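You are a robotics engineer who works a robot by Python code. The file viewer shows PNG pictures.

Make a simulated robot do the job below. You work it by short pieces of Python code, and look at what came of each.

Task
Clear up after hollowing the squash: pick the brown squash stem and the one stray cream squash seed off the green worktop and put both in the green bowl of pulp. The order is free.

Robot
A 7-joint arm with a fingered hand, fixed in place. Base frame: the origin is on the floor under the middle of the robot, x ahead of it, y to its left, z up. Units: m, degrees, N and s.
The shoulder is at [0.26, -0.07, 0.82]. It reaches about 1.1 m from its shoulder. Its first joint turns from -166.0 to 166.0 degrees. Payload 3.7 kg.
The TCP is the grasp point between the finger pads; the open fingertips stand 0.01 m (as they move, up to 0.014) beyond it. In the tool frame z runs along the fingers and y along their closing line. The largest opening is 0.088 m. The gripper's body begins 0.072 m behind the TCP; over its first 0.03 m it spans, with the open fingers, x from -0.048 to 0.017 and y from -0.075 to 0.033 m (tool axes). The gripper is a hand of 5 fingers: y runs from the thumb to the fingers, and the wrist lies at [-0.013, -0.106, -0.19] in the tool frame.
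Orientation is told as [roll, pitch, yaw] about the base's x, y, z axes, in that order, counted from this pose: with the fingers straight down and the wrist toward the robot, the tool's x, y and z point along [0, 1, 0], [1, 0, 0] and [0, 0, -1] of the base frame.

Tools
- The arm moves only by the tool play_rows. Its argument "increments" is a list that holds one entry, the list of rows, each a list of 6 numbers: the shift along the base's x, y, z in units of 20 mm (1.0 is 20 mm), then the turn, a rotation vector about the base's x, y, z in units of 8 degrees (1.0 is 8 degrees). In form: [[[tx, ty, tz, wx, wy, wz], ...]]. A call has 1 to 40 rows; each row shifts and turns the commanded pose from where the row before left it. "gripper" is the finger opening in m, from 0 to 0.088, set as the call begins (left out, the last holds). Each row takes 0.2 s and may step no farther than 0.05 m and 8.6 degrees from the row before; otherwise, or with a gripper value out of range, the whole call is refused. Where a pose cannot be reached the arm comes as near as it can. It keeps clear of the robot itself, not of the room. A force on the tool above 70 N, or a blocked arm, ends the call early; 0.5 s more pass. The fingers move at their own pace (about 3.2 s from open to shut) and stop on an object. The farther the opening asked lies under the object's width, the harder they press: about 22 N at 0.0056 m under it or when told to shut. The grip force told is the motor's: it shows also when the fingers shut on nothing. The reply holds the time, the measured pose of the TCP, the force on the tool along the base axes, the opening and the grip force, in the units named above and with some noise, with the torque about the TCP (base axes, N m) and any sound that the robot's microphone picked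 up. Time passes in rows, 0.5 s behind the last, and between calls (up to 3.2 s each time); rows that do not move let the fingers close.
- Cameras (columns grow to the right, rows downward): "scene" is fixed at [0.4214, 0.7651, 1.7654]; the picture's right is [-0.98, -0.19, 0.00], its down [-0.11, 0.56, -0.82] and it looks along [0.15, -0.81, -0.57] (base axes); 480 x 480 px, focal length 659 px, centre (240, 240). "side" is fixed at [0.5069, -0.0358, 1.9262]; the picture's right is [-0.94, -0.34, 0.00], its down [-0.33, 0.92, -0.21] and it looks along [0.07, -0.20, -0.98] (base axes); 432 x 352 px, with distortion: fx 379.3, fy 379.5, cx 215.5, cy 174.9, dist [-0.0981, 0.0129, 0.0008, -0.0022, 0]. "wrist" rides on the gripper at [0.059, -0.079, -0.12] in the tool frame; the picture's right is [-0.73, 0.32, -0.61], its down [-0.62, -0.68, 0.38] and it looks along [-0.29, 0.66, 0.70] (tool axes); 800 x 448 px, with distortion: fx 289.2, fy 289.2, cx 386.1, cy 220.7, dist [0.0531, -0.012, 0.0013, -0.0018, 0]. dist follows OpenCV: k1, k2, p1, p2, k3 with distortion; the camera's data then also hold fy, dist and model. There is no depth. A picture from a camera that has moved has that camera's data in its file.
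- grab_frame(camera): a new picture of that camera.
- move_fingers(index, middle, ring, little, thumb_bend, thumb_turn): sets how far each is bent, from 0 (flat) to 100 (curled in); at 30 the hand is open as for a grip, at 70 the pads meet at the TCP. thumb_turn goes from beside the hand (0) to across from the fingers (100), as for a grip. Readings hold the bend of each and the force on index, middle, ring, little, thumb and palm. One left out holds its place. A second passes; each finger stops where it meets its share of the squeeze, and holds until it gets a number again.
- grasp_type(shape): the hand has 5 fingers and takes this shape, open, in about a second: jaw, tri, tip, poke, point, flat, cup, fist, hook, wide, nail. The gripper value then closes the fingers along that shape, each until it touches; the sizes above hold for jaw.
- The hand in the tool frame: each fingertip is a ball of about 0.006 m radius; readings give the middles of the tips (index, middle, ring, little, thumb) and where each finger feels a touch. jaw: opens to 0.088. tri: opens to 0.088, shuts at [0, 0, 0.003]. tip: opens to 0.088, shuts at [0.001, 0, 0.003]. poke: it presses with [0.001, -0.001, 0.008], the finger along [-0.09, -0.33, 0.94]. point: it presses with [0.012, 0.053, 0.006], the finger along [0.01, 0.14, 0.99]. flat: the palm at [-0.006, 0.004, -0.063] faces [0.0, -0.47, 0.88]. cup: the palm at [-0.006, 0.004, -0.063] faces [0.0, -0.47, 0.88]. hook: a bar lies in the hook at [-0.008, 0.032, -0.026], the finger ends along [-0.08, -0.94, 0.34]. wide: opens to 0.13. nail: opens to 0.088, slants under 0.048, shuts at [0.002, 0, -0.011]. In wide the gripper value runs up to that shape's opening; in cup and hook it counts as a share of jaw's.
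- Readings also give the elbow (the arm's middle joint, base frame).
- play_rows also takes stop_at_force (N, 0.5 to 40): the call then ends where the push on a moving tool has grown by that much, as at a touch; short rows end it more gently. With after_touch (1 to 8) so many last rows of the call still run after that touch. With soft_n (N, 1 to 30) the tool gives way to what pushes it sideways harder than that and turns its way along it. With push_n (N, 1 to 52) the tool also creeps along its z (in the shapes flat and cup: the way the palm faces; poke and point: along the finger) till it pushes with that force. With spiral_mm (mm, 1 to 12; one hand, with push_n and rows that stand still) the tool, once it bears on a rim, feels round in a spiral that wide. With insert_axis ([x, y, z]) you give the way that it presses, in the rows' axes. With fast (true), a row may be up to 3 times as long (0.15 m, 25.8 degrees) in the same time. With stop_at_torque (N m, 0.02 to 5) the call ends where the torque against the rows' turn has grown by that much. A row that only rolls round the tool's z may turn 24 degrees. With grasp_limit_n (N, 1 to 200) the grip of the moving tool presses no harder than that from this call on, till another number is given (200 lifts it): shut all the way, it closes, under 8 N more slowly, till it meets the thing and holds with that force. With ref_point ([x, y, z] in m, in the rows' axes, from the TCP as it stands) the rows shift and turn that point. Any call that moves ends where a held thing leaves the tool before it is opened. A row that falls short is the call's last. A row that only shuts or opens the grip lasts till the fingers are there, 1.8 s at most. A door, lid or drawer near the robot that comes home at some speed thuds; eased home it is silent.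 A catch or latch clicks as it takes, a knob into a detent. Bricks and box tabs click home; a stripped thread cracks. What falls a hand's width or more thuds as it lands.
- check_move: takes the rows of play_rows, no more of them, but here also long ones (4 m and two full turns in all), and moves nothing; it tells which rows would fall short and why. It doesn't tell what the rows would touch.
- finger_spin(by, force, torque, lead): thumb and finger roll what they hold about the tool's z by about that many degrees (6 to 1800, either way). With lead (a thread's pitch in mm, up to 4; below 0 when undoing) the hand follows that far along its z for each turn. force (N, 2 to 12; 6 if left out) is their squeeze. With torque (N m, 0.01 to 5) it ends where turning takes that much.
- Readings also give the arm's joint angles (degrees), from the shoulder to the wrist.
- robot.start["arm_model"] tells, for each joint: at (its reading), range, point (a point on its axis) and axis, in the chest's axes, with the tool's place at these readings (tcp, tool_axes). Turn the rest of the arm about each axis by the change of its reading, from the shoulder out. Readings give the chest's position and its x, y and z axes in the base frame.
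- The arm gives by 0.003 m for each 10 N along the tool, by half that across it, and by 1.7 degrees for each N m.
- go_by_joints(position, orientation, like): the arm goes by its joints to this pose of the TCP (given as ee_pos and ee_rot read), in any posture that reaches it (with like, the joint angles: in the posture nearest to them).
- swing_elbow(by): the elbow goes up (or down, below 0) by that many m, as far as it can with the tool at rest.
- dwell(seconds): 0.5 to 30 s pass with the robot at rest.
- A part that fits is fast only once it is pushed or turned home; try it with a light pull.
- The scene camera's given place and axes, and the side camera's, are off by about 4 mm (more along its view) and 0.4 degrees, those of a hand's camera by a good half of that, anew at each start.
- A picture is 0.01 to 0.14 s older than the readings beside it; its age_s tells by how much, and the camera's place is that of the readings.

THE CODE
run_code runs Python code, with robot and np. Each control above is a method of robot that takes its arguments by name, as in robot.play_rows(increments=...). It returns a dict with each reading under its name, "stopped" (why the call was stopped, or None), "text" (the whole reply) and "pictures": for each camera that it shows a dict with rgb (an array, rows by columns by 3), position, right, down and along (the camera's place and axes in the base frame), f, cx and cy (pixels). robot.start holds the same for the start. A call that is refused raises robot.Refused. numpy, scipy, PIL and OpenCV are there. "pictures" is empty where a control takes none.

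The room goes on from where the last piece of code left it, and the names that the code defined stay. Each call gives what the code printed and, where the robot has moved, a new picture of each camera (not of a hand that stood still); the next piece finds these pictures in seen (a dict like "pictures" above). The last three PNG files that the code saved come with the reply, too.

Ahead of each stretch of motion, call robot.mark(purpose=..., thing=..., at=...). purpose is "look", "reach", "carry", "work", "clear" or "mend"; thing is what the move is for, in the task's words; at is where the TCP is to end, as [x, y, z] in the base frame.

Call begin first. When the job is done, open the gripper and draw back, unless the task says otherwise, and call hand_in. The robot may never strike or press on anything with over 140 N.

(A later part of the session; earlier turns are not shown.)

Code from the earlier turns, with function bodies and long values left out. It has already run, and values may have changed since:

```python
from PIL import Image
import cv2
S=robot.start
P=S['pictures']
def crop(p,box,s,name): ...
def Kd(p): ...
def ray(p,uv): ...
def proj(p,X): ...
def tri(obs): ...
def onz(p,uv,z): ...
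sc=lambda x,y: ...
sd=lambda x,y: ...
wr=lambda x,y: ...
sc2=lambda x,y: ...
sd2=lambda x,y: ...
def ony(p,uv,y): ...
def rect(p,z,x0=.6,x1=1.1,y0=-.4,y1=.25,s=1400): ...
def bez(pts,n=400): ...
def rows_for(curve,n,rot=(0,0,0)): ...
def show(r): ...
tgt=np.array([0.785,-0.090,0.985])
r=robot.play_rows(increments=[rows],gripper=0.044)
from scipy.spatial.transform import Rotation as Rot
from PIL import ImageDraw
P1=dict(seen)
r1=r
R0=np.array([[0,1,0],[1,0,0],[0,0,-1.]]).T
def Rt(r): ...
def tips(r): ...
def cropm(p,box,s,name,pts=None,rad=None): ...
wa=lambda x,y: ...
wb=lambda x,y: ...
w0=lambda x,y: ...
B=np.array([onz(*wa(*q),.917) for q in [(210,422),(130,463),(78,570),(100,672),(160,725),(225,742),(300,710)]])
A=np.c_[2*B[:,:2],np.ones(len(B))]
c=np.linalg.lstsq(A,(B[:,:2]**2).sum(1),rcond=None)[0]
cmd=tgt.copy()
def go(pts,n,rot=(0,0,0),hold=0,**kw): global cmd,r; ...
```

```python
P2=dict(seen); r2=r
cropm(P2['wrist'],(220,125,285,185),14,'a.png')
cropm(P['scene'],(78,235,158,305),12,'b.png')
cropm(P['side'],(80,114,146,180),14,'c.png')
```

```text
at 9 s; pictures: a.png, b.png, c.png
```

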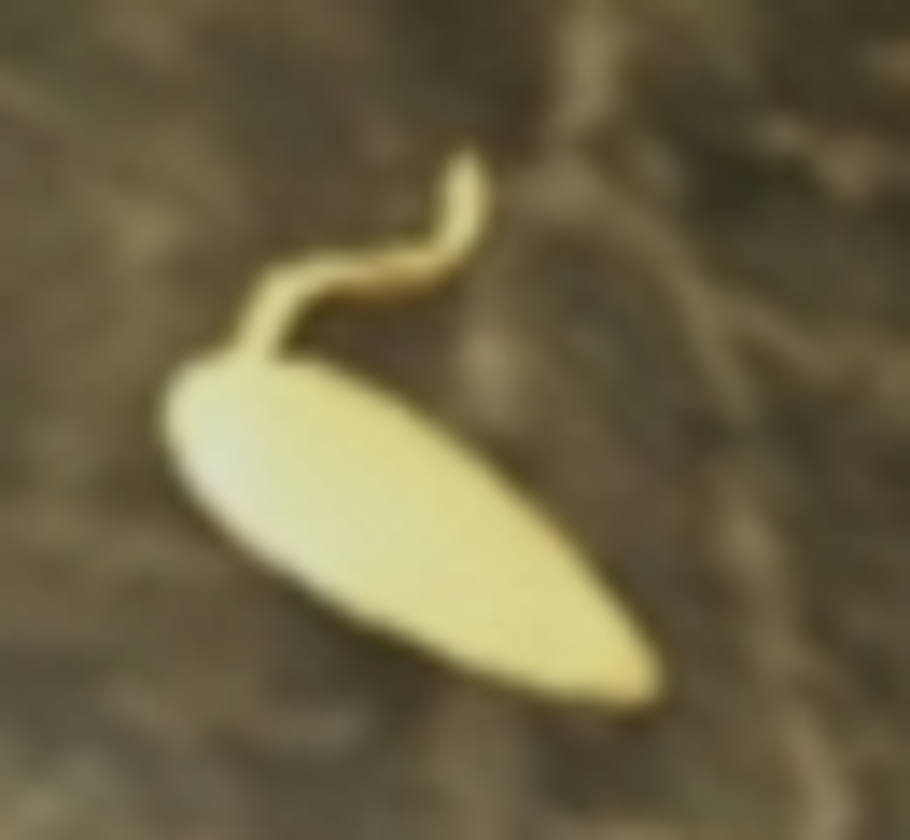

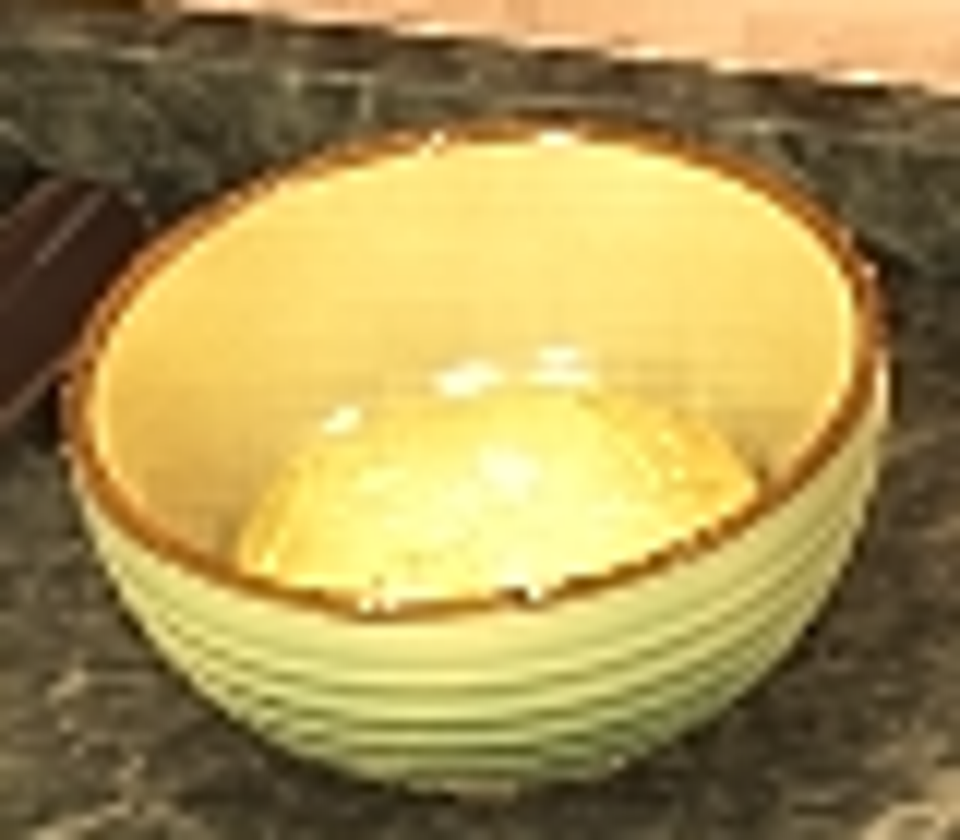

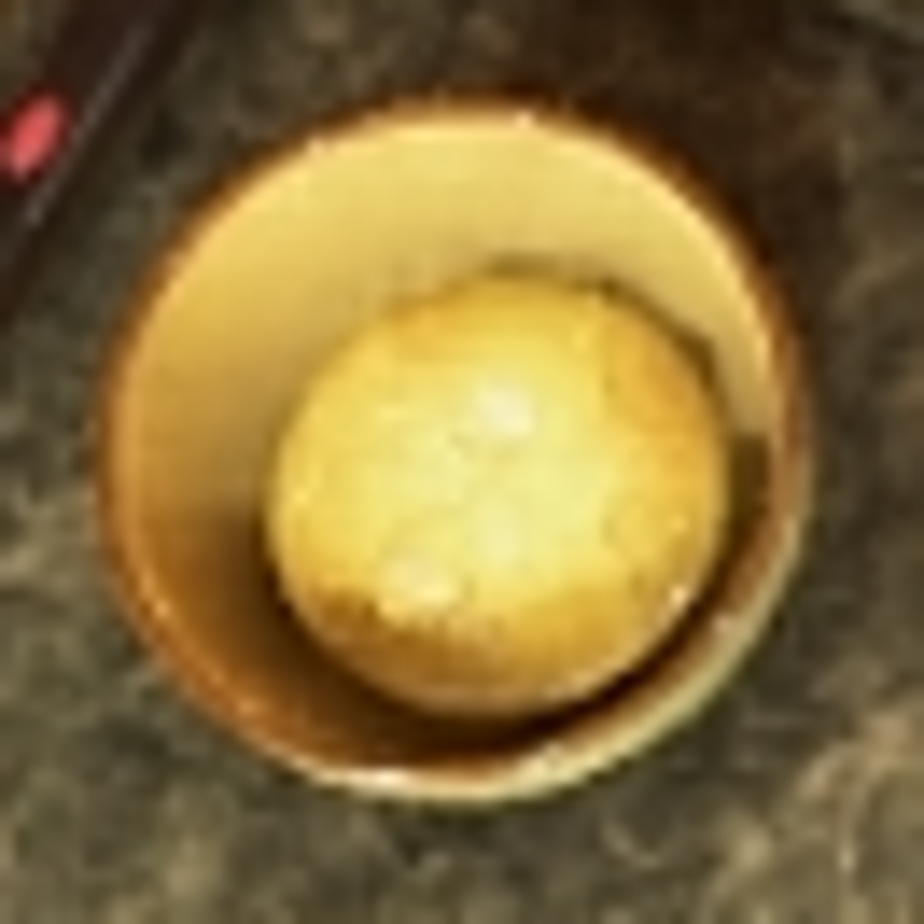

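```python
sc3=lambda x,y:(P['scene'],(78+(x-35)/12-.5,235+y/12-.5))
sd3=lambda x,y:(P['side'],(80+x/14-.5,114+y/14-.5))
wc=lambda x,y:(P2['wrist'],(220+x/14-.5,125+y/14-.5))
print('rim',tri([sc3(475,366),sd3(450,440)]))
print('blob',tri([sc3(505,468),sd3(497,410)]))
print('pulp c',tri([sc3(500,555),sd3(497,495)]),[onz(*sd3(497,495),z) for z in(.93,.94,.95)])
for n,w,w2,a,b in [('tip',(660,622),(658,695),(325,676),(318,610)),('butt',(250,395),(172,380),(280,780),(285,715)),('ctr',(445,497),(400,527),(302,727),(300,665)),('tail',(512,172),(466,152),(192,748),(208,680))]:
    print(n,onz(*wc(*w2),.917),tri([wb(*w),wc(*w2)]),tri([wb(*w),wc(*w2),sc2(a[0]-35,a[1]),sd2(*b)]))
# table height from the two wrist views
for z in np.arange(.908,.922,.001):
    a=rect(P1['wrist'],z,.74,.79,-.04,.03,2000).astype(float).mean(2);b=rect(P2['wrist'],z,.74,.79,-.04,.03,2000).astype(float).mean(2)
    a-=cv2.GaussianBlur(a,(0,0),8);b-=cv2.GaussianBlur(b,(0,0),8)
    print(round(z,3),round(np.corrcoef(a.ravel(),b.ravel())[0,1],3))
```

```text
rim (array([ 0.858 , -0.2079,  0.9801]), [0.0008, 0.0008])
blob (array([ 0.8628, -0.2226,  0.9474]), [0.0003, 0.0003])
pulp c (array([ 0.8589, -0.208 ,  0.9405]), [0.0001, 0.0001]) [array([ 0.8626, -0.2099,  0.93  ]), array([ 0.859 , -0.2081,  0.94  ]), array([ 0.8554, -0.2064,  0.95  ])]
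tip [ 0.8066 -0.0131  0.917 ] (array([ 0.8094, -0.0126,  0.9131]), [0.0001, 0.0001]) (array([ 0.8064, -0.014 ,  0.9182]), [0.001, 0.0009, 0.0005, 0.0017])
butt [0.8044 0.0056 0.917 ] (array([0.8059, 0.0062, 0.9149]), [0.0, 0.0]) (array([0.8056, 0.0056, 0.9161]), [0.0006, 0.0006, 0.0013, 0.0008])
ctr [ 0.8054 -0.0029  0.917 ] (array([ 0.8084, -0.0021,  0.9128]), [0.0, 0.0]) (array([ 0.8058, -0.0036,  0.9179]), [0.0008, 0.001, 0.001, 0.0013])
tail [0.8213 0.0057 0.917 ] (array([0.8237, 0.0064, 0.9141]), [0.0, 0.0]) (array([0.8203, 0.0047, 0.9194]), [0.0006, 0.0009, 0.0002, 0.001])
0.908 0.957
0.909 0.963
0.91 0.965
0.911 0.961
0.912 0.952
0.913 0.937
0.914 0.917
0.915 0.893
0.916 0.862
0.917 0.829
0.918 0.791
0.919 0.751
0.92 0.709
0.921 0.667
0.922 0.625
at 9 s; pictures: none, as the robot has not moved
```

```python
pts=[[0.788,-0.0888,1.02],[0.788,-0.0888,1.06],[0.858,-0.213,1.06],[0.858,-0.213,0.985]]
C=bez([cmd]+pts)
th=np.linspace(0,2*np.pi,120);rim=np.c_[.858+.067*np.cos(th),-.207+.067*np.sin(th),np.full(120,.982)]
body=np.r_[np.c_[.018*np.cos(th[::10]),.018*np.sin(th[::10]),np.full(12,-.023)],[[.01,-.042,.005],[.01,-.029,-.006]]]
print('clear',min(np.linalg.norm((c+body)[:,None]-rim[None],axis=2).min() for c in C))
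robot.mark(purpose="carry",thing="brown squash stem",at=[0.858,-0.213,0.970])
go(pts,16)
```

```text
clear 0.019674321504769374
t: 10.4
ee_pos: [0.7876, -0.0874, 0.9732]
ee_rot: [0.1, 0.0, -0.1]
ft_force: [0.2, -0.1, 0.2]
ft_torque: [-0.01, 0.02, 0.01]
width: 0.0059
finger_force: 0.0
shape: jaw
bend: [69.0, 68.0, 71.0, 71.0, 68.0, 100.0]
finger forces: [0.0, 0.1, 0.0, 0.0, 0.0, 0.0]
fingertips: [[0.0049, 0.0083, 0.0034], [-0.0092, 0.0097, 0.0031], [-0.0227, 0.0028, 0.0015], [-0.0354, 0.0049, -0.0101], [-0.0002, -0.0079, 0.0025]]
joint angles: [-14.8, -2.3, -18.2, 115.4, 3.1, 29.9, -5.8]
elbow: [0.285, -0.0783, 1.2876]
joints allow a turn about the tool's z of: [180.0, -170.0]
chest position: [0.261, -0.0013, 0.82]
chest axes: [[1.0, 0.0, -0.0009], [0.0, 1.0, 0.0004], [0.0009, -0.0004, 1.0]]
stopped in row 5: the held thing left the tool; the commanded pose is now the measured one
at 10 s; pictures: scene, wrist, side
```

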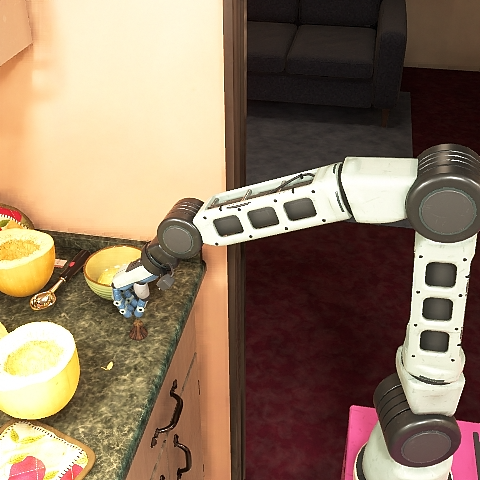

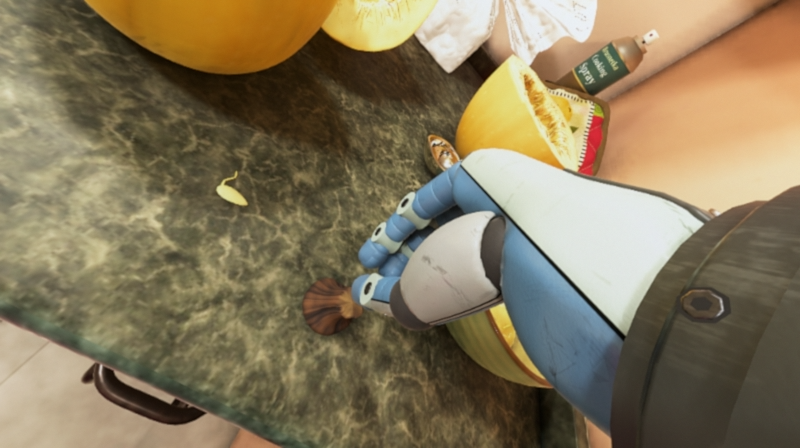

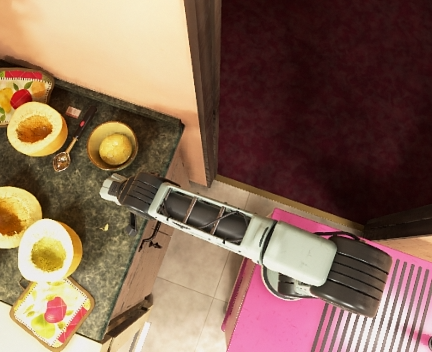

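```python
P3=dict(seen); r3=r
cropm(P3['wrist'],(290,230,410,350),8,'a.png',tips(r3),0.006)
cropm(P2['wrist'],(310,220,430,340),8,'b.png',tips(r2),0.006)
ims=[]
for PP,rr in((P1,r1),(P2,r2),(P3,r3)):
    cropm(PP['scene'],(112,295,160,350),12,'t.png'); ims.append(np.array(Image.open('t.png')))
import os; os.remove('t.png')
Image.fromarray(np.hstack(ims)).save('c.png')
```

```text
at 10 s; pictures: a.png, b.png, c.png
```

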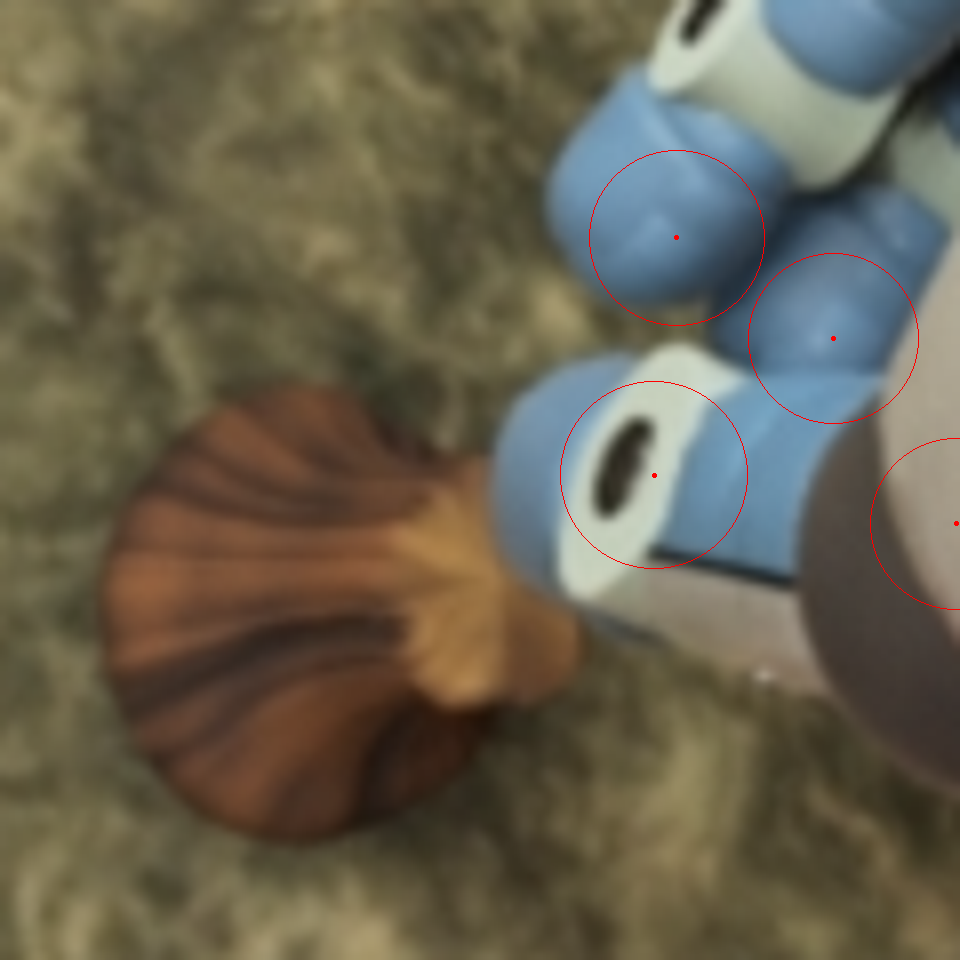

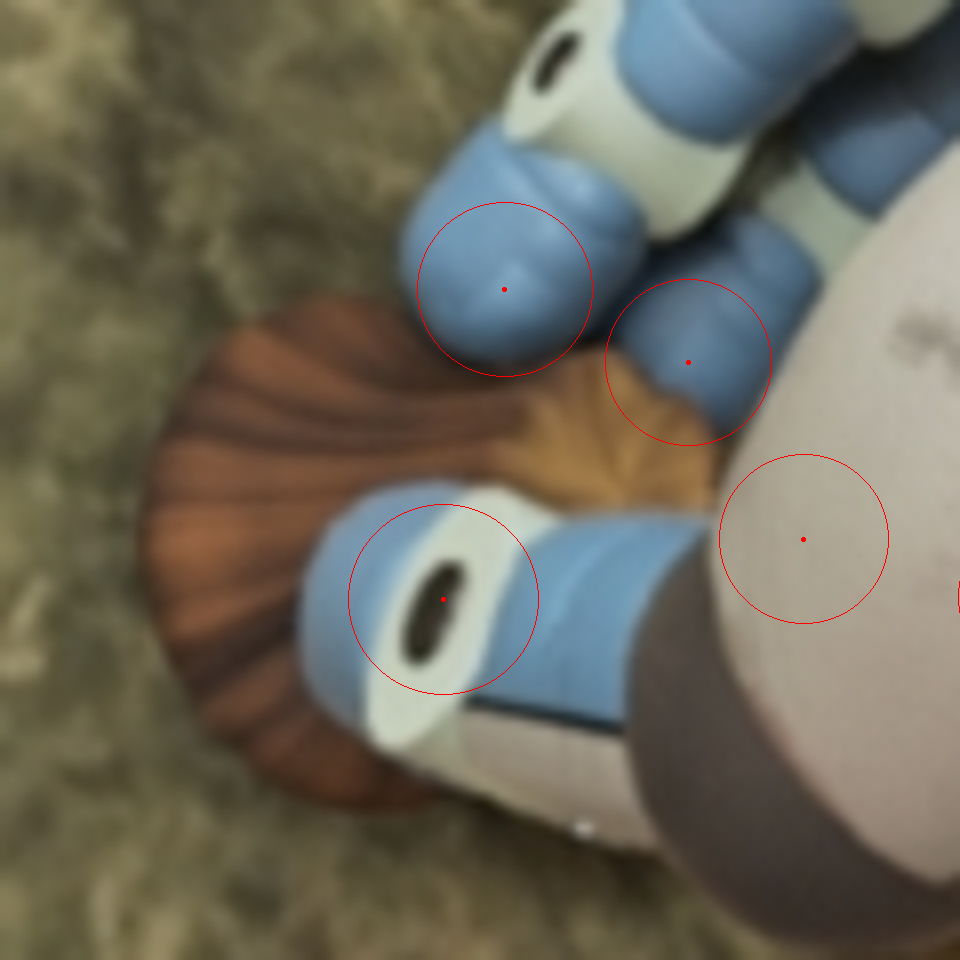

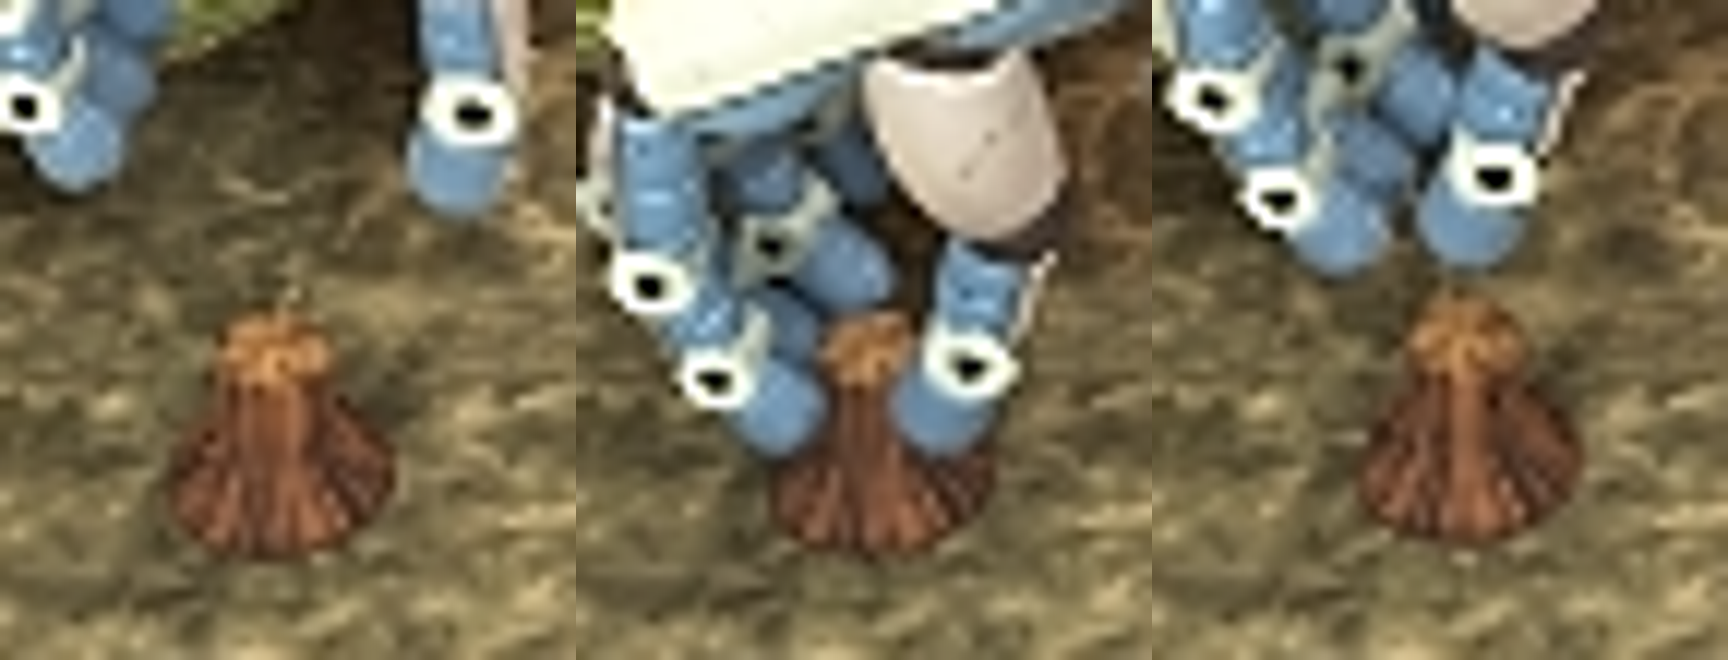

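```python
from scipy.optimize import least_squares
views={'scene':(P['scene'],'scene'),'side':(P['side'],'side'),'w0':(P['wrist'],'wrist'),'w1':(P1['wrist'],'wrist'),'w2':(P2['wrist'],'wrist'),'w3':(P3['wrist'],'wrist')}
def patch(p,x,y,z,h,s=1500,blur=0):
    n=int(round(h*s));g=np.arange(-n,n+1)/s
    X,Y=np.meshgrid(x+g,y+g,indexing='ij'); uv=proj(p,np.c_[X.ravel(),Y.ravel(),np.full(X.size,z)]).reshape(*X.shape,2).astype(np.float32)
    H,W=np.asarray(p['rgb']).shape[:2]
    if uv.min()<0 or uv[...,0].max()>W-1 or uv[...,1].max()>H-1: return None
    a=cv2.remap(np.asarray(p['rgb']).astype(np.float32).mean(2),uv[...,0],uv[...,1],cv2.INTER_CUBIC)
    a=np.log(np.clip(a,1,None)+10)
    return cv2.GaussianBlur(a,(0,0),1.5)-cv2.GaussianBlur(a,(0,0),9)
def match(pa,pb,x,y,z=.913,h=.016,m=.008,s=1500):
    a=patch(pa,x,y,z,h);b=patch(pb,x,y,z,h+m)
    if a is None or b is None: return None
    c=cv2.matchTemplate(b,a,cv2.TM_CCOEFF_NORMED);i,j=np.unravel_index(c.argmax(),c.shape)
    if c.max()<.68 or min(i,j)==0 or max(i,j)==c.shape[0]-1: return None
    f=lambda l,m_,r_:(l-r_)/(2*(l-2*m_+r_))
    k=(c.shape[0]-1)/2
    return proj(pb,[x+(i-k+f(*c[i-1:i+2,j]))/s,y+(j-k+f(*c[i,j-1:j+2]))/s,z])[0]
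M=[]
for x in np.arange(.74,1.0,.025):
  for y in np.arange(-.3,.15,.025):
    if np.hypot(x-.79,y+.095)<.045: continue
    for a,b in [('w1','scene'),('w1','side'),('w1','w2'),('w1','w3'),('scene','side'),('scene','w0')]:
        uv=match(views[a][0],views[b][0],x,y)
        if uv is not None: M.append((a,proj(views[a][0],[x,y,.913])[0],b,uv))
from collections import Counter;print(Counter((m[0],m[2]) for m in M))
def adj(p,d):
    R=np.array([p['right'],p['down'],p['along']]);q=dict(p)
    q['position']=np.array(p['position'])+R.T@d[:3]*1e-3
    R2=Rot.from_rotvec(np.radians(d[3:6])).as_matrix()@R;q['right'],q['down'],q['along']=R2;return q
def onz_(p,uv,z):
    o,v=ray(p,uv); return o+v*(z-o[2])/v[2]
s12=lambda x,y:np.array([112+x/12-.5,295+y/12-.5])
T=[(P1['scene'],'scene',tips(r1)[0],s12(75,143),.6),(P1['scene'],'scene',tips(r1)[4],s12(457,165),.6),
   (P2['scene'],'scene',tips(r2)[0],s12(202,407),.6),(P2['scene'],'scene',tips(r2)[4],s12(364,403),.6),
   (P3['scene'],'scene',tips(r3)[0],s12(188,225),.6),(P3['scene'],'scene',tips(r3)[4],s12(316,217),.6),
   (P['scene'],'scene',tips(S)[4],np.array([340+508/6-.5,746/6-.5]),.7),(P['scene'],'scene',tips(S)[0],np.array([340+190/6-.5,733/6-.5]),1),
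   (P3['wrist'],'wrist',tips(r3)[0],np.array([290+655/8-.5,230+205/8-.5]),2.5),(P3['wrist'],'wrist',tips(r3)[4],np.array([290+605/8-.5,230+470/8-.5]),2.5),
   (P2['wrist'],'wrist',tips(r2)[0],np.array([310+505/8-.5,220+262/8-.5]),2.5),(P2['wrist'],'wrist',tips(r2)[4],np.array([310+412/8-.5,220+605/8-.5]),2.5),
   (P1['wrist'],'wrist',tips(r1)[0],np.array([280+625/6-.5,200+177/6-.5]),2.5),(P1['wrist'],'wrist',tips(r1)[4],np.array([280+395/6-.5,200+765/6-.5]),2.5)]
ix={'scene':0,'side':6,'wrist':12};wi={'w0':19,'w1':22,'w2':25,'w3':28}
def res(v):
    V={k:adj(p,v[ix[c]:ix[c]+6]) for k,(p,c) in views.items()}
    for k,i in wi.items(): V[k]['position']=V[k]['position']+v[i:i+3]*1e-3
    o=[(proj(V[b],onz_(V[a],ua,.913+v[18]*1e-3))[0]-ub)/.3 for a,ua,b,ub in M]
    o+=[(proj(adj(p,v[ix[c]:ix[c]+6]),X)[0]-uv)/s for p,c,X,uv,s in T]
    sg=np.array([3,3,6,.3,.3,.3]);o+=[v[:6]/sg,v[6:12]/sg,v[12:18]/(sg*.6),v[19:]/.5]
    return np.concatenate(o)
sol=least_squares(res,np.zeros(31),loss='soft_l1',diff_step=None);v=sol.x
print(v.round(2),np.sqrt(np.mean(sol.fun**2)));print(np.sqrt(np.diag(np.linalg.inv(sol.jac.T@sol.jac))).round(2))
cal=lambda p,c:adj(p,v[ix[c]:ix[c]+6])
def cw(o): return (cal(o[0],'wrist'),o[1])
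SC=cal(P['scene'],'scene');SD=cal(P['side'],'side')
print('top0',tri([cw(wa(352,550)),cw(w0(435,98)),(SD,sd2(537,248)[1]),(SC,sc2(600,232)[1])]))
w3=lambda x,y:(cal(P3['wrist'],'wrist'),(290+x/8-.5,230+y/8-.5))
w2=lambda x,y:(cal(P2['wrist'],'wrist'),(310+x/8-.5,220+y/8-.5))
print('top grip',tri([w2(620,470),(SC,s12(870-576,350))]))
print('top now',tri([w3(495,585),(SC,s12(1467-1152,340))]))
zt=.913+v[18]*1e-3
B=np.array([onz(*w3(*q),zt+.001) for q in [(300,382),(200,420),(120,520),(100,620),(140,750),(220,825),(310,843),(420,805)]])
A=np.c_[2*B[:,:2],np.ones(len(B))];c=np.linalg.lstsq(A,(B[:,:2]**2).sum(1),rcond=None)[0];print('base',c[:2],np.sqrt(c[2]+c[0]**2+c[1]**2),zt)
for n,w,w2_,a,b in [('tip',(660,622),(658,695),(325,676),(318,610)),('butt',(250,395),(172,380),(280,780),(285,715)),('ctr',(445,497),(400,527),(302,727),(300,665)),('tail',(512,172),(466,152),(192,748),(208,680))]:
    print(n,tri([cw(wb(*w)),cw(wc(*w2_)),(SC,sc2(*a)[1]),(SD,sd2(*b)[1])]))
```

```text
Counter({('w1', 'w3'): 73, ('scene', 'side'): 72, ('w1', 'side'): 63, ('w1', 'w2'): 56, ('w1', 'scene'): 37, ('scene', 'w0'): 29})
[ 0.27 -0.75 -3.8   0.09  0.26  0.03 -0.6   0.77  2.77 -0.09  0.05 -0.21
  1.03  2.29  6.29  0.09 -0.01 -0.1  -3.43  0.02  0.02  0.02 -0.38  0.2
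  0.19  0.13  0.34 -0.12  0.   -0.9  -0.27] 2.0878262419833025
[1.82 1.6  1.89 0.07 0.08 0.06 2.25 2.48 1.8  0.13 0.13 0.08 0.55 0.7
 1.47 0.06 0.06 0.06 1.22 0.47 0.47 0.44 0.3  0.37 0.31 0.31 0.38 0.3
 0.3  0.37 0.31]
top0 (array([ 0.7908, -0.0951,  0.934 ]), [0.0003, 0.0002, 0.0001, 0.0003])
top grip (array([ 0.7879, -0.0955,  0.9353]), [0.0004, 0.0004])
top now (array([ 0.7851, -0.0981,  0.9351]), [0.0, 0.0])
base [ 0.78666719 -0.0948705 ] 0.01815075620570283 0.9095704165475986
tip (array([ 0.8101, -0.0171,  0.9117]), [0.0004, 0.0002, 0.0003, 0.0002])
butt (array([0.8094, 0.0026, 0.9094]), [0.0004, 0.0004, 0.0005, 0.0009])
ctr (array([ 0.8095, -0.0066,  0.9112]), [0.0001, 0.0004, 0.0002, 0.0003])
tail (array([0.8242, 0.0017, 0.9128]), [0.0003, 0.0004, 0.0007, 0.0008])
at 10 s; pictures: none, as the robot has not moved
```

```python
e=np.linalg.norm(sol.fun[:2*len(M)].reshape(-1,2),axis=1);print(np.percentile(e,[50,75,90,95]))
M=[m for m,q in zip(M,e) if q<1.5]
sol=least_squares(res,v,loss='soft_l1');v=sol.x
print(len(M),v.round(2),np.sqrt(np.mean(sol.fun**2)))
print(sol.fun[2*len(M):2*len(M)+2*len(T)].reshape(-1,2).round(1).tolist())
SC=cal(P['scene'],'scene');SD=cal(P['side'],'side');zt=.913+v[18]*1e-3
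print('top0',tri([cw(wa(352,550)),cw(w0(435,98)),(SD,sd2(537,248)[1]),(SC,sc2(600,232)[1])]))
print('top grip',tri([w2(620,470),(SC,s12(870-576,350))]))
print('top now',tri([w3(495,585),(SC,s12(1467-1152,340))]))
def circ(B):
    A=np.c_[2*B[:,:2],np.ones(len(B))];c=np.linalg.lstsq(A,(B[:,:2]**2).sum(1),rcond=None)[0];return c[:2].round(4),np.sqrt(c[2]+c[0]**2+c[1]**2).round(4)
print('base now',circ(np.array([onz(*w3(*q),zt+.001) for q in [(300,382),(200,420),(120,520),(100,620),(140,750),(220,825),(310,843),(420,805)]])),zt)
print('base grip',circ(np.array([onz(*w2(*q),zt+.001) for q in [(350,298),(240,325),(160,425),(135,550),(175,690),(260,780),(380,810)]])))
tc=np.array(r2['ee_pos'])+np.array([[0.0013, 0.0087, 0.0057], [-0.009, 0.0111, 0.005],[-0.0022, -0.0083, 0.0043]])@Rt(r2).T
cropm(cal(P2['wrist'],'wrist'),(310,220,430,340),8,'a.png',tips(r2),0.006)
cropm(cal(P2['scene'],'scene'),(112,295,160,350),16,'b.png',np.r_[tips(r2),tc],None)
cropm(P['wrist'],(198,0,238,30),24,'c.png')
```

```text
[0.30716492 0.65364534 1.58666235 3.16451127]
295 [ 0.31 -0.84 -4.08  0.1   0.26  0.01 -0.86 -0.23  2.81 -0.03  0.03 -0.22
  1.09  2.22  6.19  0.09  0.01 -0.11 -3.39  0.05  0.01  0.   -0.36  0.22
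  0.18  0.07  0.33 -0.07  0.05 -0.84 -0.29] 0.3888251575086535
[[1.9, -0.3], [-0.6, -0.7], [1.4, 0.7], [-1.0, 0.5], [0.8, 0.5], [-1.4, -0.2], [-0.3, 0.5], [1.0, -0.1], [0.1, 0.4], [1.4, -0.6], [-1.0, 0.1], [0.4, -1.0], [-0.6, 0.7], [2.0, 0.2]]
top0 (array([ 0.7907, -0.095 ,  0.9341]), [0.0003, 0.0002, 0.0001, 0.0003])
top grip (array([ 0.7879, -0.0955,  0.9353]), [0.0004, 0.0004])
top now (array([ 0.7852, -0.0981,  0.9351]), [0.0, 0.0])
base now (array([ 0.7867, -0.0949]), np.float64(0.0182)) 0.9096142966357214
base grip (array([ 0.7871, -0.0924]), np.float64(0.018))
at 10 s; pictures: a.png, b.png, c.png
```

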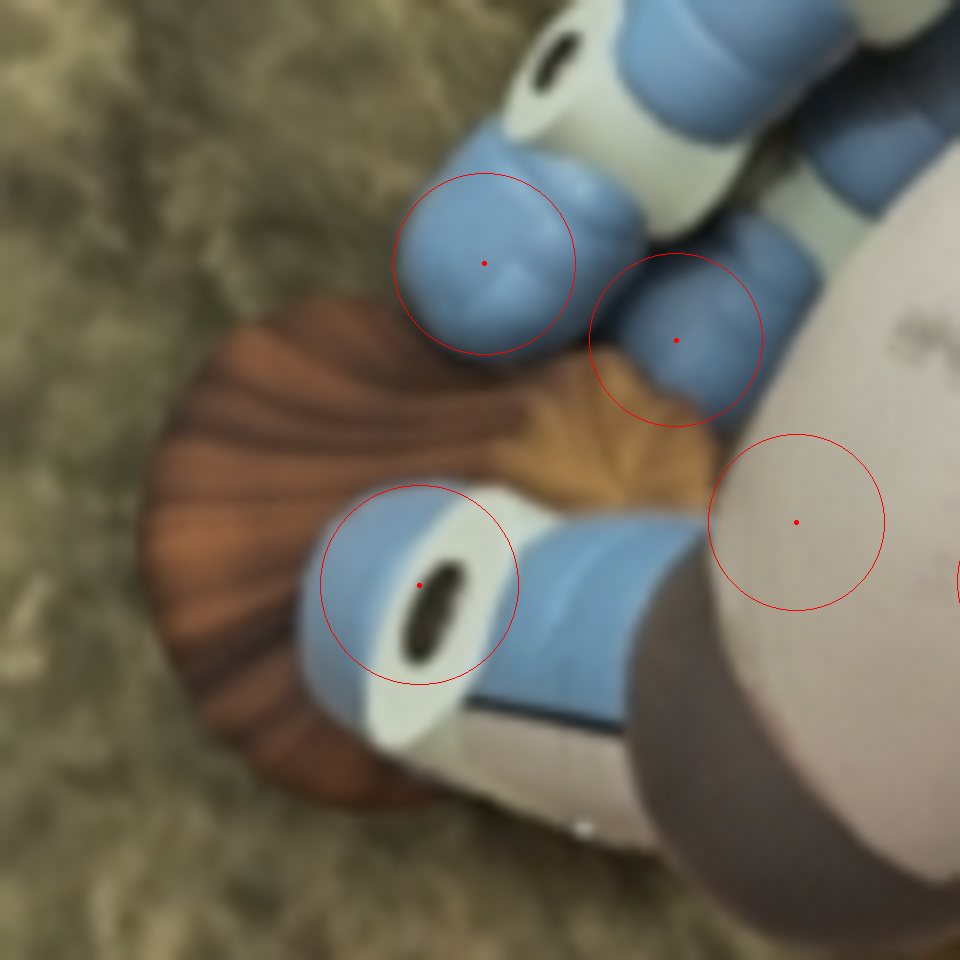

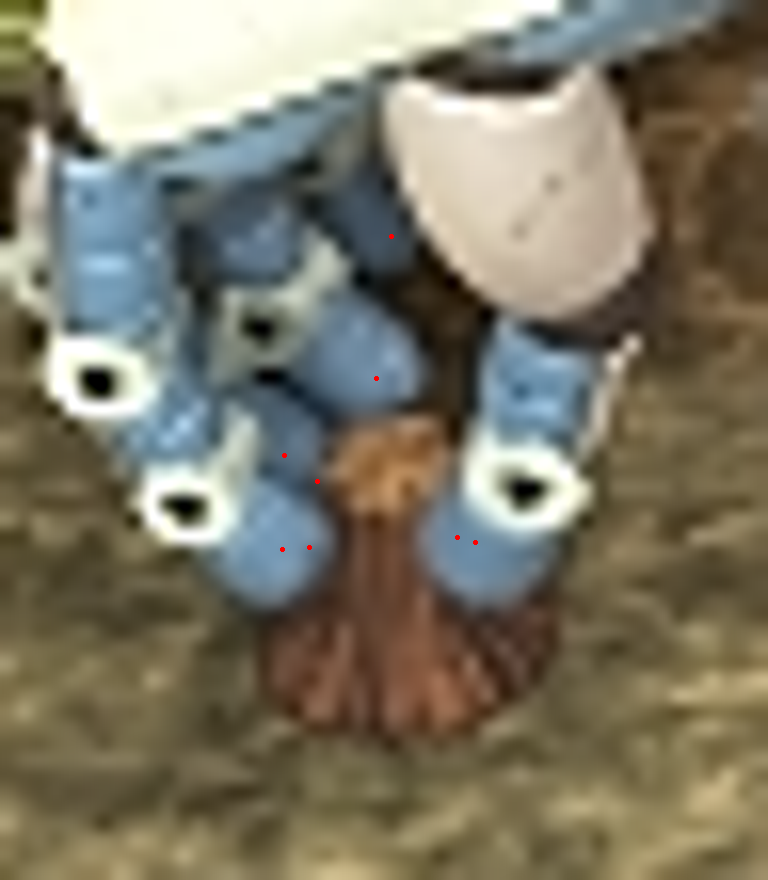

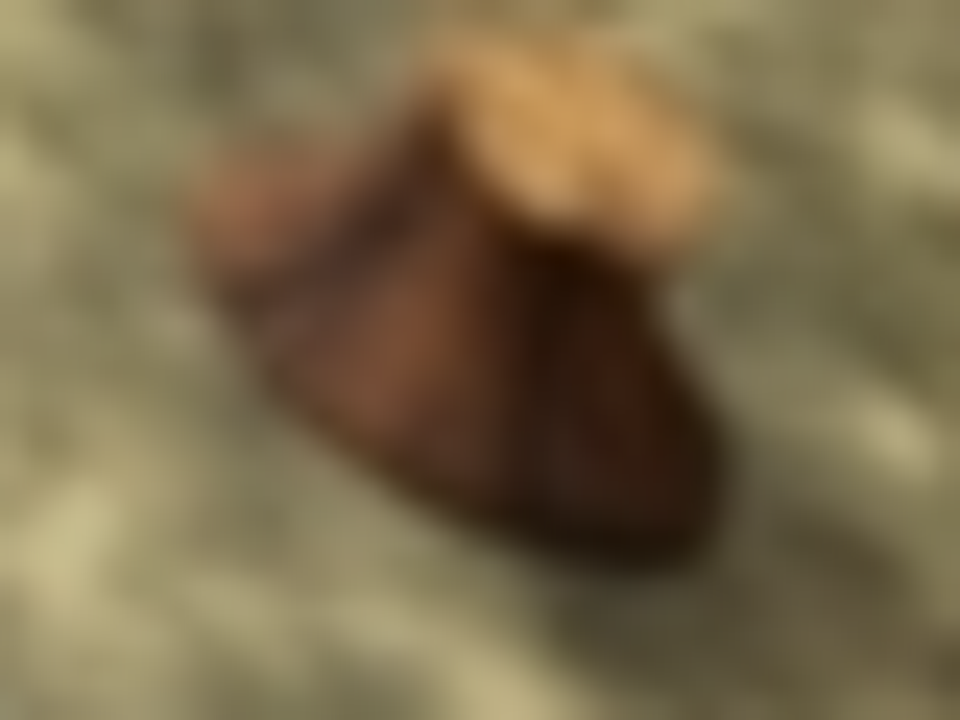

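```python
robot.mark(purpose="mend",thing="brown squash stem",at=[0.786,-0.0955,0.930])
go([[0.787,-0.096,0.96],[0.787,-0.096,0.929]],9,gripper=0.034)
```

```text
t: 12.7
ee_pos: [0.7855, -0.0978, 0.9282]
ee_rot: [0.1, 0.1, -0.1]
ft_force: [0.7, -0.5, -0.3]
ft_torque: [0.0, 0.03, 0.0]
width: 0.0317
finger_force: 0.1
shape: jaw
bend: [54.0, 54.0, 55.0, 55.0, 55.0, 100.0]
finger forces: [0.1, 0.1, 0.0, 0.0, 0.0, 0.0]
fingertips: [[0.0046, 0.0233, 0.0042], [-0.0088, 0.023, 0.0039], [-0.0236, 0.0232, -0.0002], [-0.0359, 0.025, -0.0103], [0.0007, -0.0232, 0.002]]
joint angles: [-14.0, -0.2, -19.3, 119.8, 7.9, 23.7, -11.5]
elbow: [0.3005, -0.0734, 1.29]
joints allow a turn about the tool's z of: [0.0, 0.0]
chest position: [0.261, -0.0013, 0.82]
chest axes: [[1.0, 0.0, -0.001], [0.0, 1.0, 0.0004], [0.001, -0.0004, 1.0]]
at 13 s; pictures: scene, wrist, side
```

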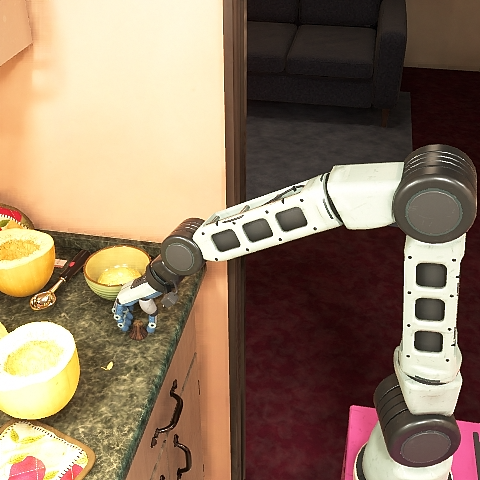

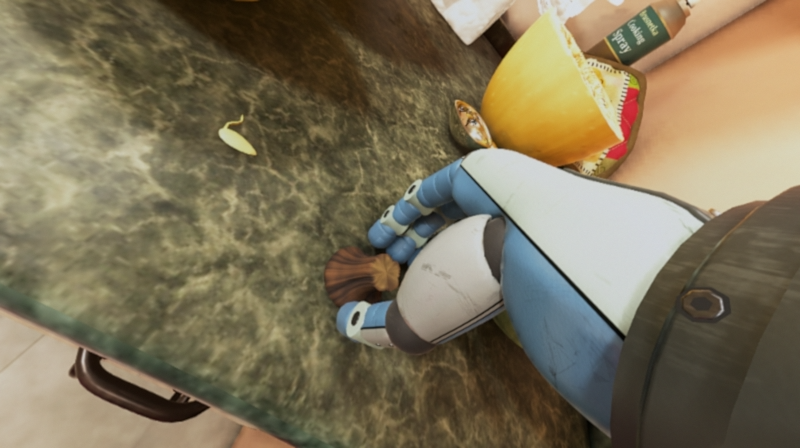

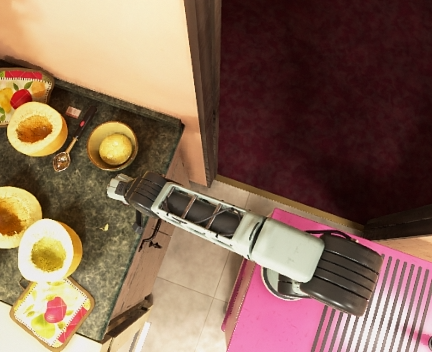

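```python
P4=dict(seen);r4=r
go([cmd+[0.0,0.0016,0.0014]],2,hold=8,gripper=0.0,grasp_limit_n=4)
```

```text
t: 14.8
ee_pos: [0.7855, -0.0934, 0.9289]
ee_rot: [0.1, 0.0, -0.1]
ft_force: [-0.3, 0.9, 0.7]
mean force: [-0.01, -0.14, 0.55]
ft_torque: [0.01, -0.01, -0.02]
width: 0.0177
finger_force: 3.2
shape: jaw
bend: [60.0, 62.0, 68.0, 68.0, 60.0, 100.0]
finger forces: [3.1, 1.0, 0.0, 0.0, 4.0, 0.0]
fingertips: [[0.0051, 0.0158, 0.0045], [-0.0108, 0.0134, 0.0034], [-0.0227, 0.0084, 0.0001], [-0.0362, 0.0097, -0.0104], [-0.0001, -0.0181, 0.0023]]
touch: [[0.0051, 0.0123, 0.0044], [-0.008, 0.0098, 0.005], -, -, [-0.0002, -0.0144, 0.0039]]
joint angles: [-14.1, -0.2, -19.1, 119.6, 7.3, 23.9, -10.6]
elbow: [0.3005, -0.0734, 1.29]
joints allow a turn about the tool's z of: [0.0, 0.0]
chest position: [0.261, -0.0013, 0.82]
chest axes: [[1.0, 0.0, -0.001], [0.0, 1.0, 0.0004], [0.001, -0.0004, 1.0]]
at 15 s; pictures: scene, wrist, side
```

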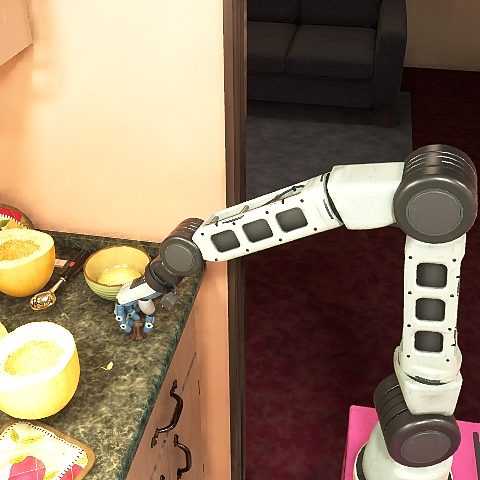

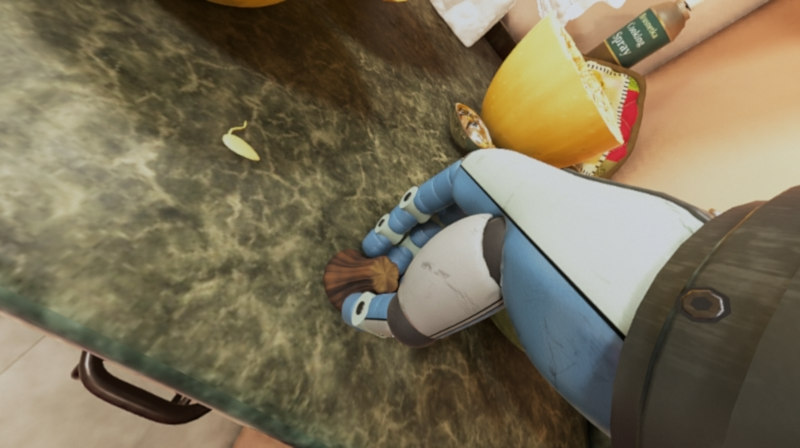

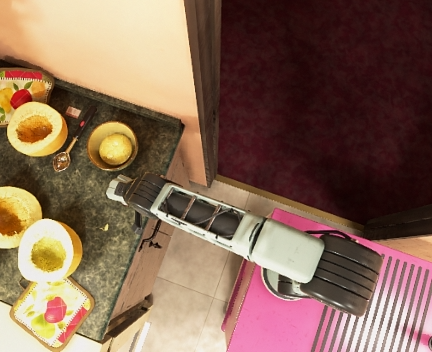

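```python
P5=dict(seen);r5=r
robot.mark(purpose="carry",thing="brown squash stem",at=[0.861,-0.217,0.964])
go([cmd+[0,0,0.02]],5)
```

```text
t: 16.1
ee_pos: [0.7868, -0.0943, 0.9493]
ee_rot: [0.1, 0.0, -0.1]
ft_force: [0.7, -0.2, -0.5]
ft_torque: [-0.04, -0.06, -0.01]
width: 0.018
finger_force: 3.9
shape: jaw
bend: [61.0, 62.0, 68.0, 68.0, 60.0, 100.0]
finger forces: [3.3, 0.9, 0.0, 0.0, 4.3, 0.0]
fingertips: [[0.0051, 0.0158, 0.0045], [-0.0108, 0.0134, 0.0034], [-0.0227, 0.0084, 0.0001], [-0.0362, 0.0097, -0.0104], [-0.0001, -0.0181, 0.0023]]
touch: [[0.0046, 0.0118, 0.005], [-0.0074, 0.0096, 0.0044], -, -, [-0.0001, -0.0143, 0.0043]]
joint angles: [-14.1, -1.2, -18.8, 117.6, 5.6, 26.8, -8.9]
elbow: [0.2901, -0.0757, 1.2848]
joints allow a turn about the tool's z of: [0.0, 0.0]
chest position: [0.261, -0.0013, 0.82]
chest axes: [[1.0, 0.0, -0.001], [0.0, 1.0, 0.0004], [0.001, -0.0004, 1.0]]
at 16 s; pictures: scene, wrist, side
```

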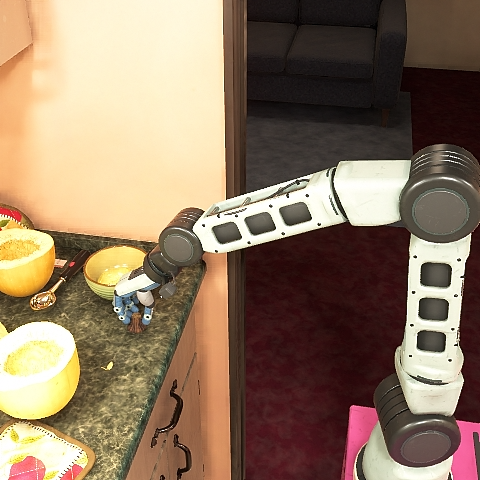

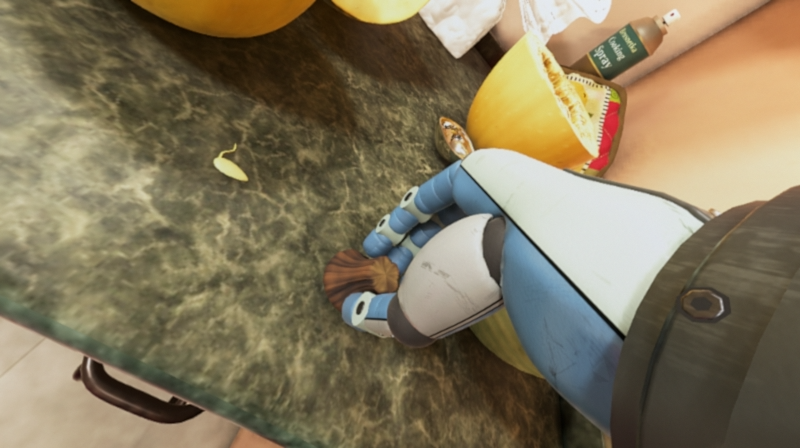

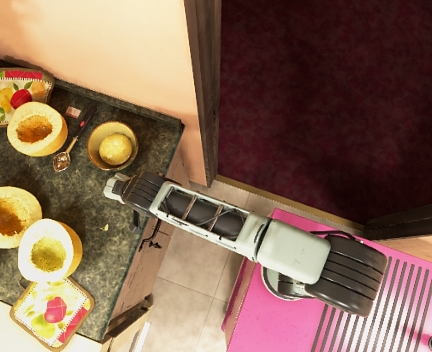

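```python
s3=lambda x,y:(SC,(78+x/12-.5,235+y/12-.5))
d3=lambda x,y:(SD,(80+x/14-.5,114+y/14-.5))
rimc=tri([s3(475,366),d3(450,440)]);print('rim',rimc,'blob',tri([s3(505,468),d3(497,410)]),'pulp',tri([s3(500,555),d3(497,495)]))
bx,by=rimc[0][:2]
assert abs(bx-.86)<.006 and abs(by+.21)<.006
pts=[[cmd[0],cmd[1],1.02],[cmd[0],cmd[1]-.01,1.05],[bx,by-.003,1.05],[bx,by-.003,0.978]]
C=bez([cmd]+pts);rim=np.c_[bx+.067*np.cos(th),by+.067*np.sin(th),np.full(120,.979)]
print('clear',min(np.linalg.norm((c+body)[:,None]-rim[None],axis=2).min() for c in C))
robot.mark(purpose="carry",thing="brown squash stem",at=[float(bx),float(by-.003),0.962])
go(pts,14)
```

```text
rim (array([ 0.8603, -0.2099,  0.9763]), [0.0006, 0.0006]) blob (array([ 0.8651, -0.2247,  0.9432]), [0.0005, 0.0005]) pulp (array([ 0.8613, -0.2101,  0.9363]), [0.0001, 0.0001])
clear 0.021312547234920372
t: 19.4
ee_pos: [0.8597, -0.2121, 0.9761]
ee_rot: [0.1, 0.1, -0.1]
ft_force: [-0.4, 0.3, 0.3]
ft_torque: [-0.02, 0.0, 0.01]
width: 0.018
finger_force: 3.9
shape: jaw
bend: [61.0, 62.0, 68.0, 68.0, 60.0, 100.0]
finger forces: [3.3, 0.9, 0.0, 0.1, 4.2, 0.1]
fingertips: [[0.0051, 0.0158, 0.0045], [-0.0108, 0.0134, 0.0034], [-0.0227, 0.0084, 0.0001], [-0.0362, 0.0097, -0.0104], [-0.0001, -0.0181, 0.0023]]
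touch: [[0.0046, 0.0123, 0.005], [-0.0077, 0.0095, 0.0051], -, -, [-0.0004, -0.0142, 0.0036]]
joint angles: [-3.1, 9.8, -23.3, 101.6, 25.9, 36.4, -35.1]
elbow: [0.3744, -0.0804, 1.2738]
joints allow a turn about the tool's z of: [160.0, -140.0]
chest position: [0.2611, -0.0014, 0.82]
chest axes: [[1.0, 0.0, -0.0011], [0.0, 1.0, 0.0005], [0.0011, -0.0005, 1.0]]
at 19 s; pictures: scene, wrist, side
```

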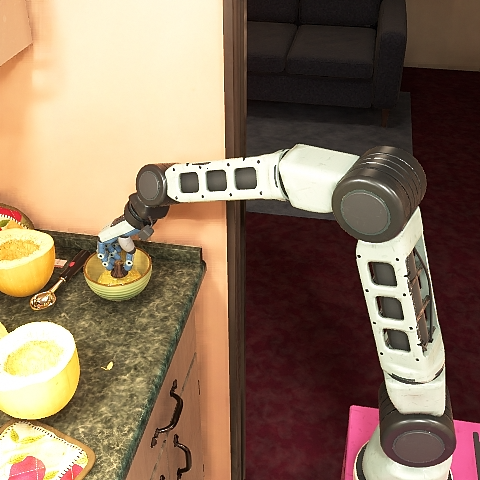

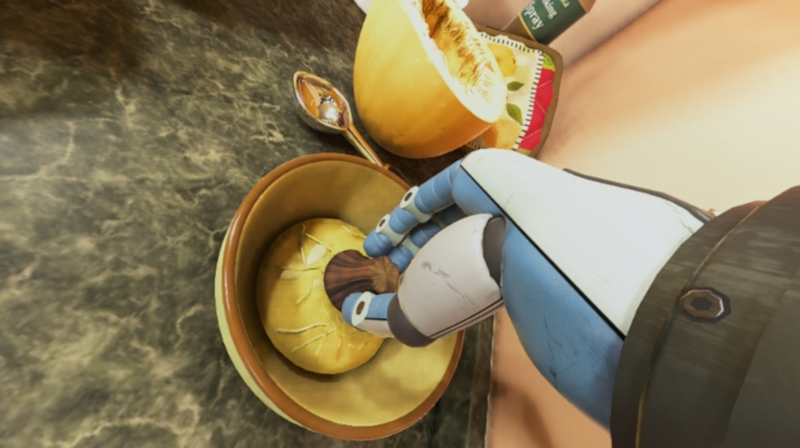

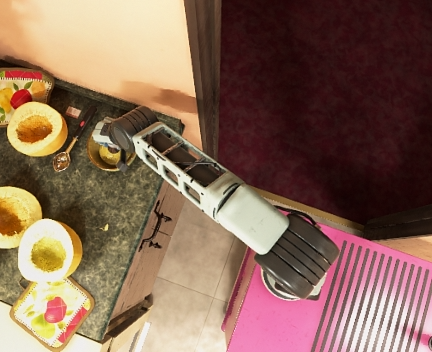

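```python
P6=dict(seen);r6=r
r=robot.play_rows(increments=[[[0,0,-0.12,0,0,0]]*10],stop_at_force=2.0);show(r)
cmd=np.array(r['ee_pos']) if r['stopped'] else cmd+[0,0,-0.024]
```

```text
t: 21.5
ee_pos: [0.8612, -0.2141, 0.962]
ee_rot: [0.1, 0.1, 0.0]
ft_force: [-0.1, -0.4, 1.0]
ft_torque: [0.0, 0.01, -0.01]
width: 0.0174
finger_force: 4.2
shape: jaw
bend: [61.0, 62.0, 68.0, 68.0, 61.0, 100.0]
finger forces: [3.4, 0.9, 0.1, 0.1, 4.3, 0.0]
fingertips: [[0.0051, 0.0158, 0.0045], [-0.0098, 0.0144, 0.0038], [-0.0227, 0.0084, 0.0001], [-0.0362, 0.0097, -0.0104], [-0.0001, -0.0181, 0.0023]]
touch: [[0.006, 0.0122, 0.0047], [-0.008, 0.0096, 0.0045], -, -, [0.0001, -0.0146, 0.004]]
joint angles: [-2.4, 10.3, -22.8, 102.9, 27.2, 34.9, -36.7]
elbow: [0.3819, -0.0794, 1.2724]
joints allow a turn about the tool's z of: [170.0, -140.0]
chest position: [0.2611, -0.0014, 0.82]
chest axes: [[1.0, 0.0, -0.0011], [0.0, 1.0, 0.0005], [0.0011, -0.0005, 1.0]]
stopped in row 8: the force on the tool changed by as much as was asked; the commanded pose now lies on the row's line, as far along as the tool got
at 21 s; pictures: scene, wrist, side
```

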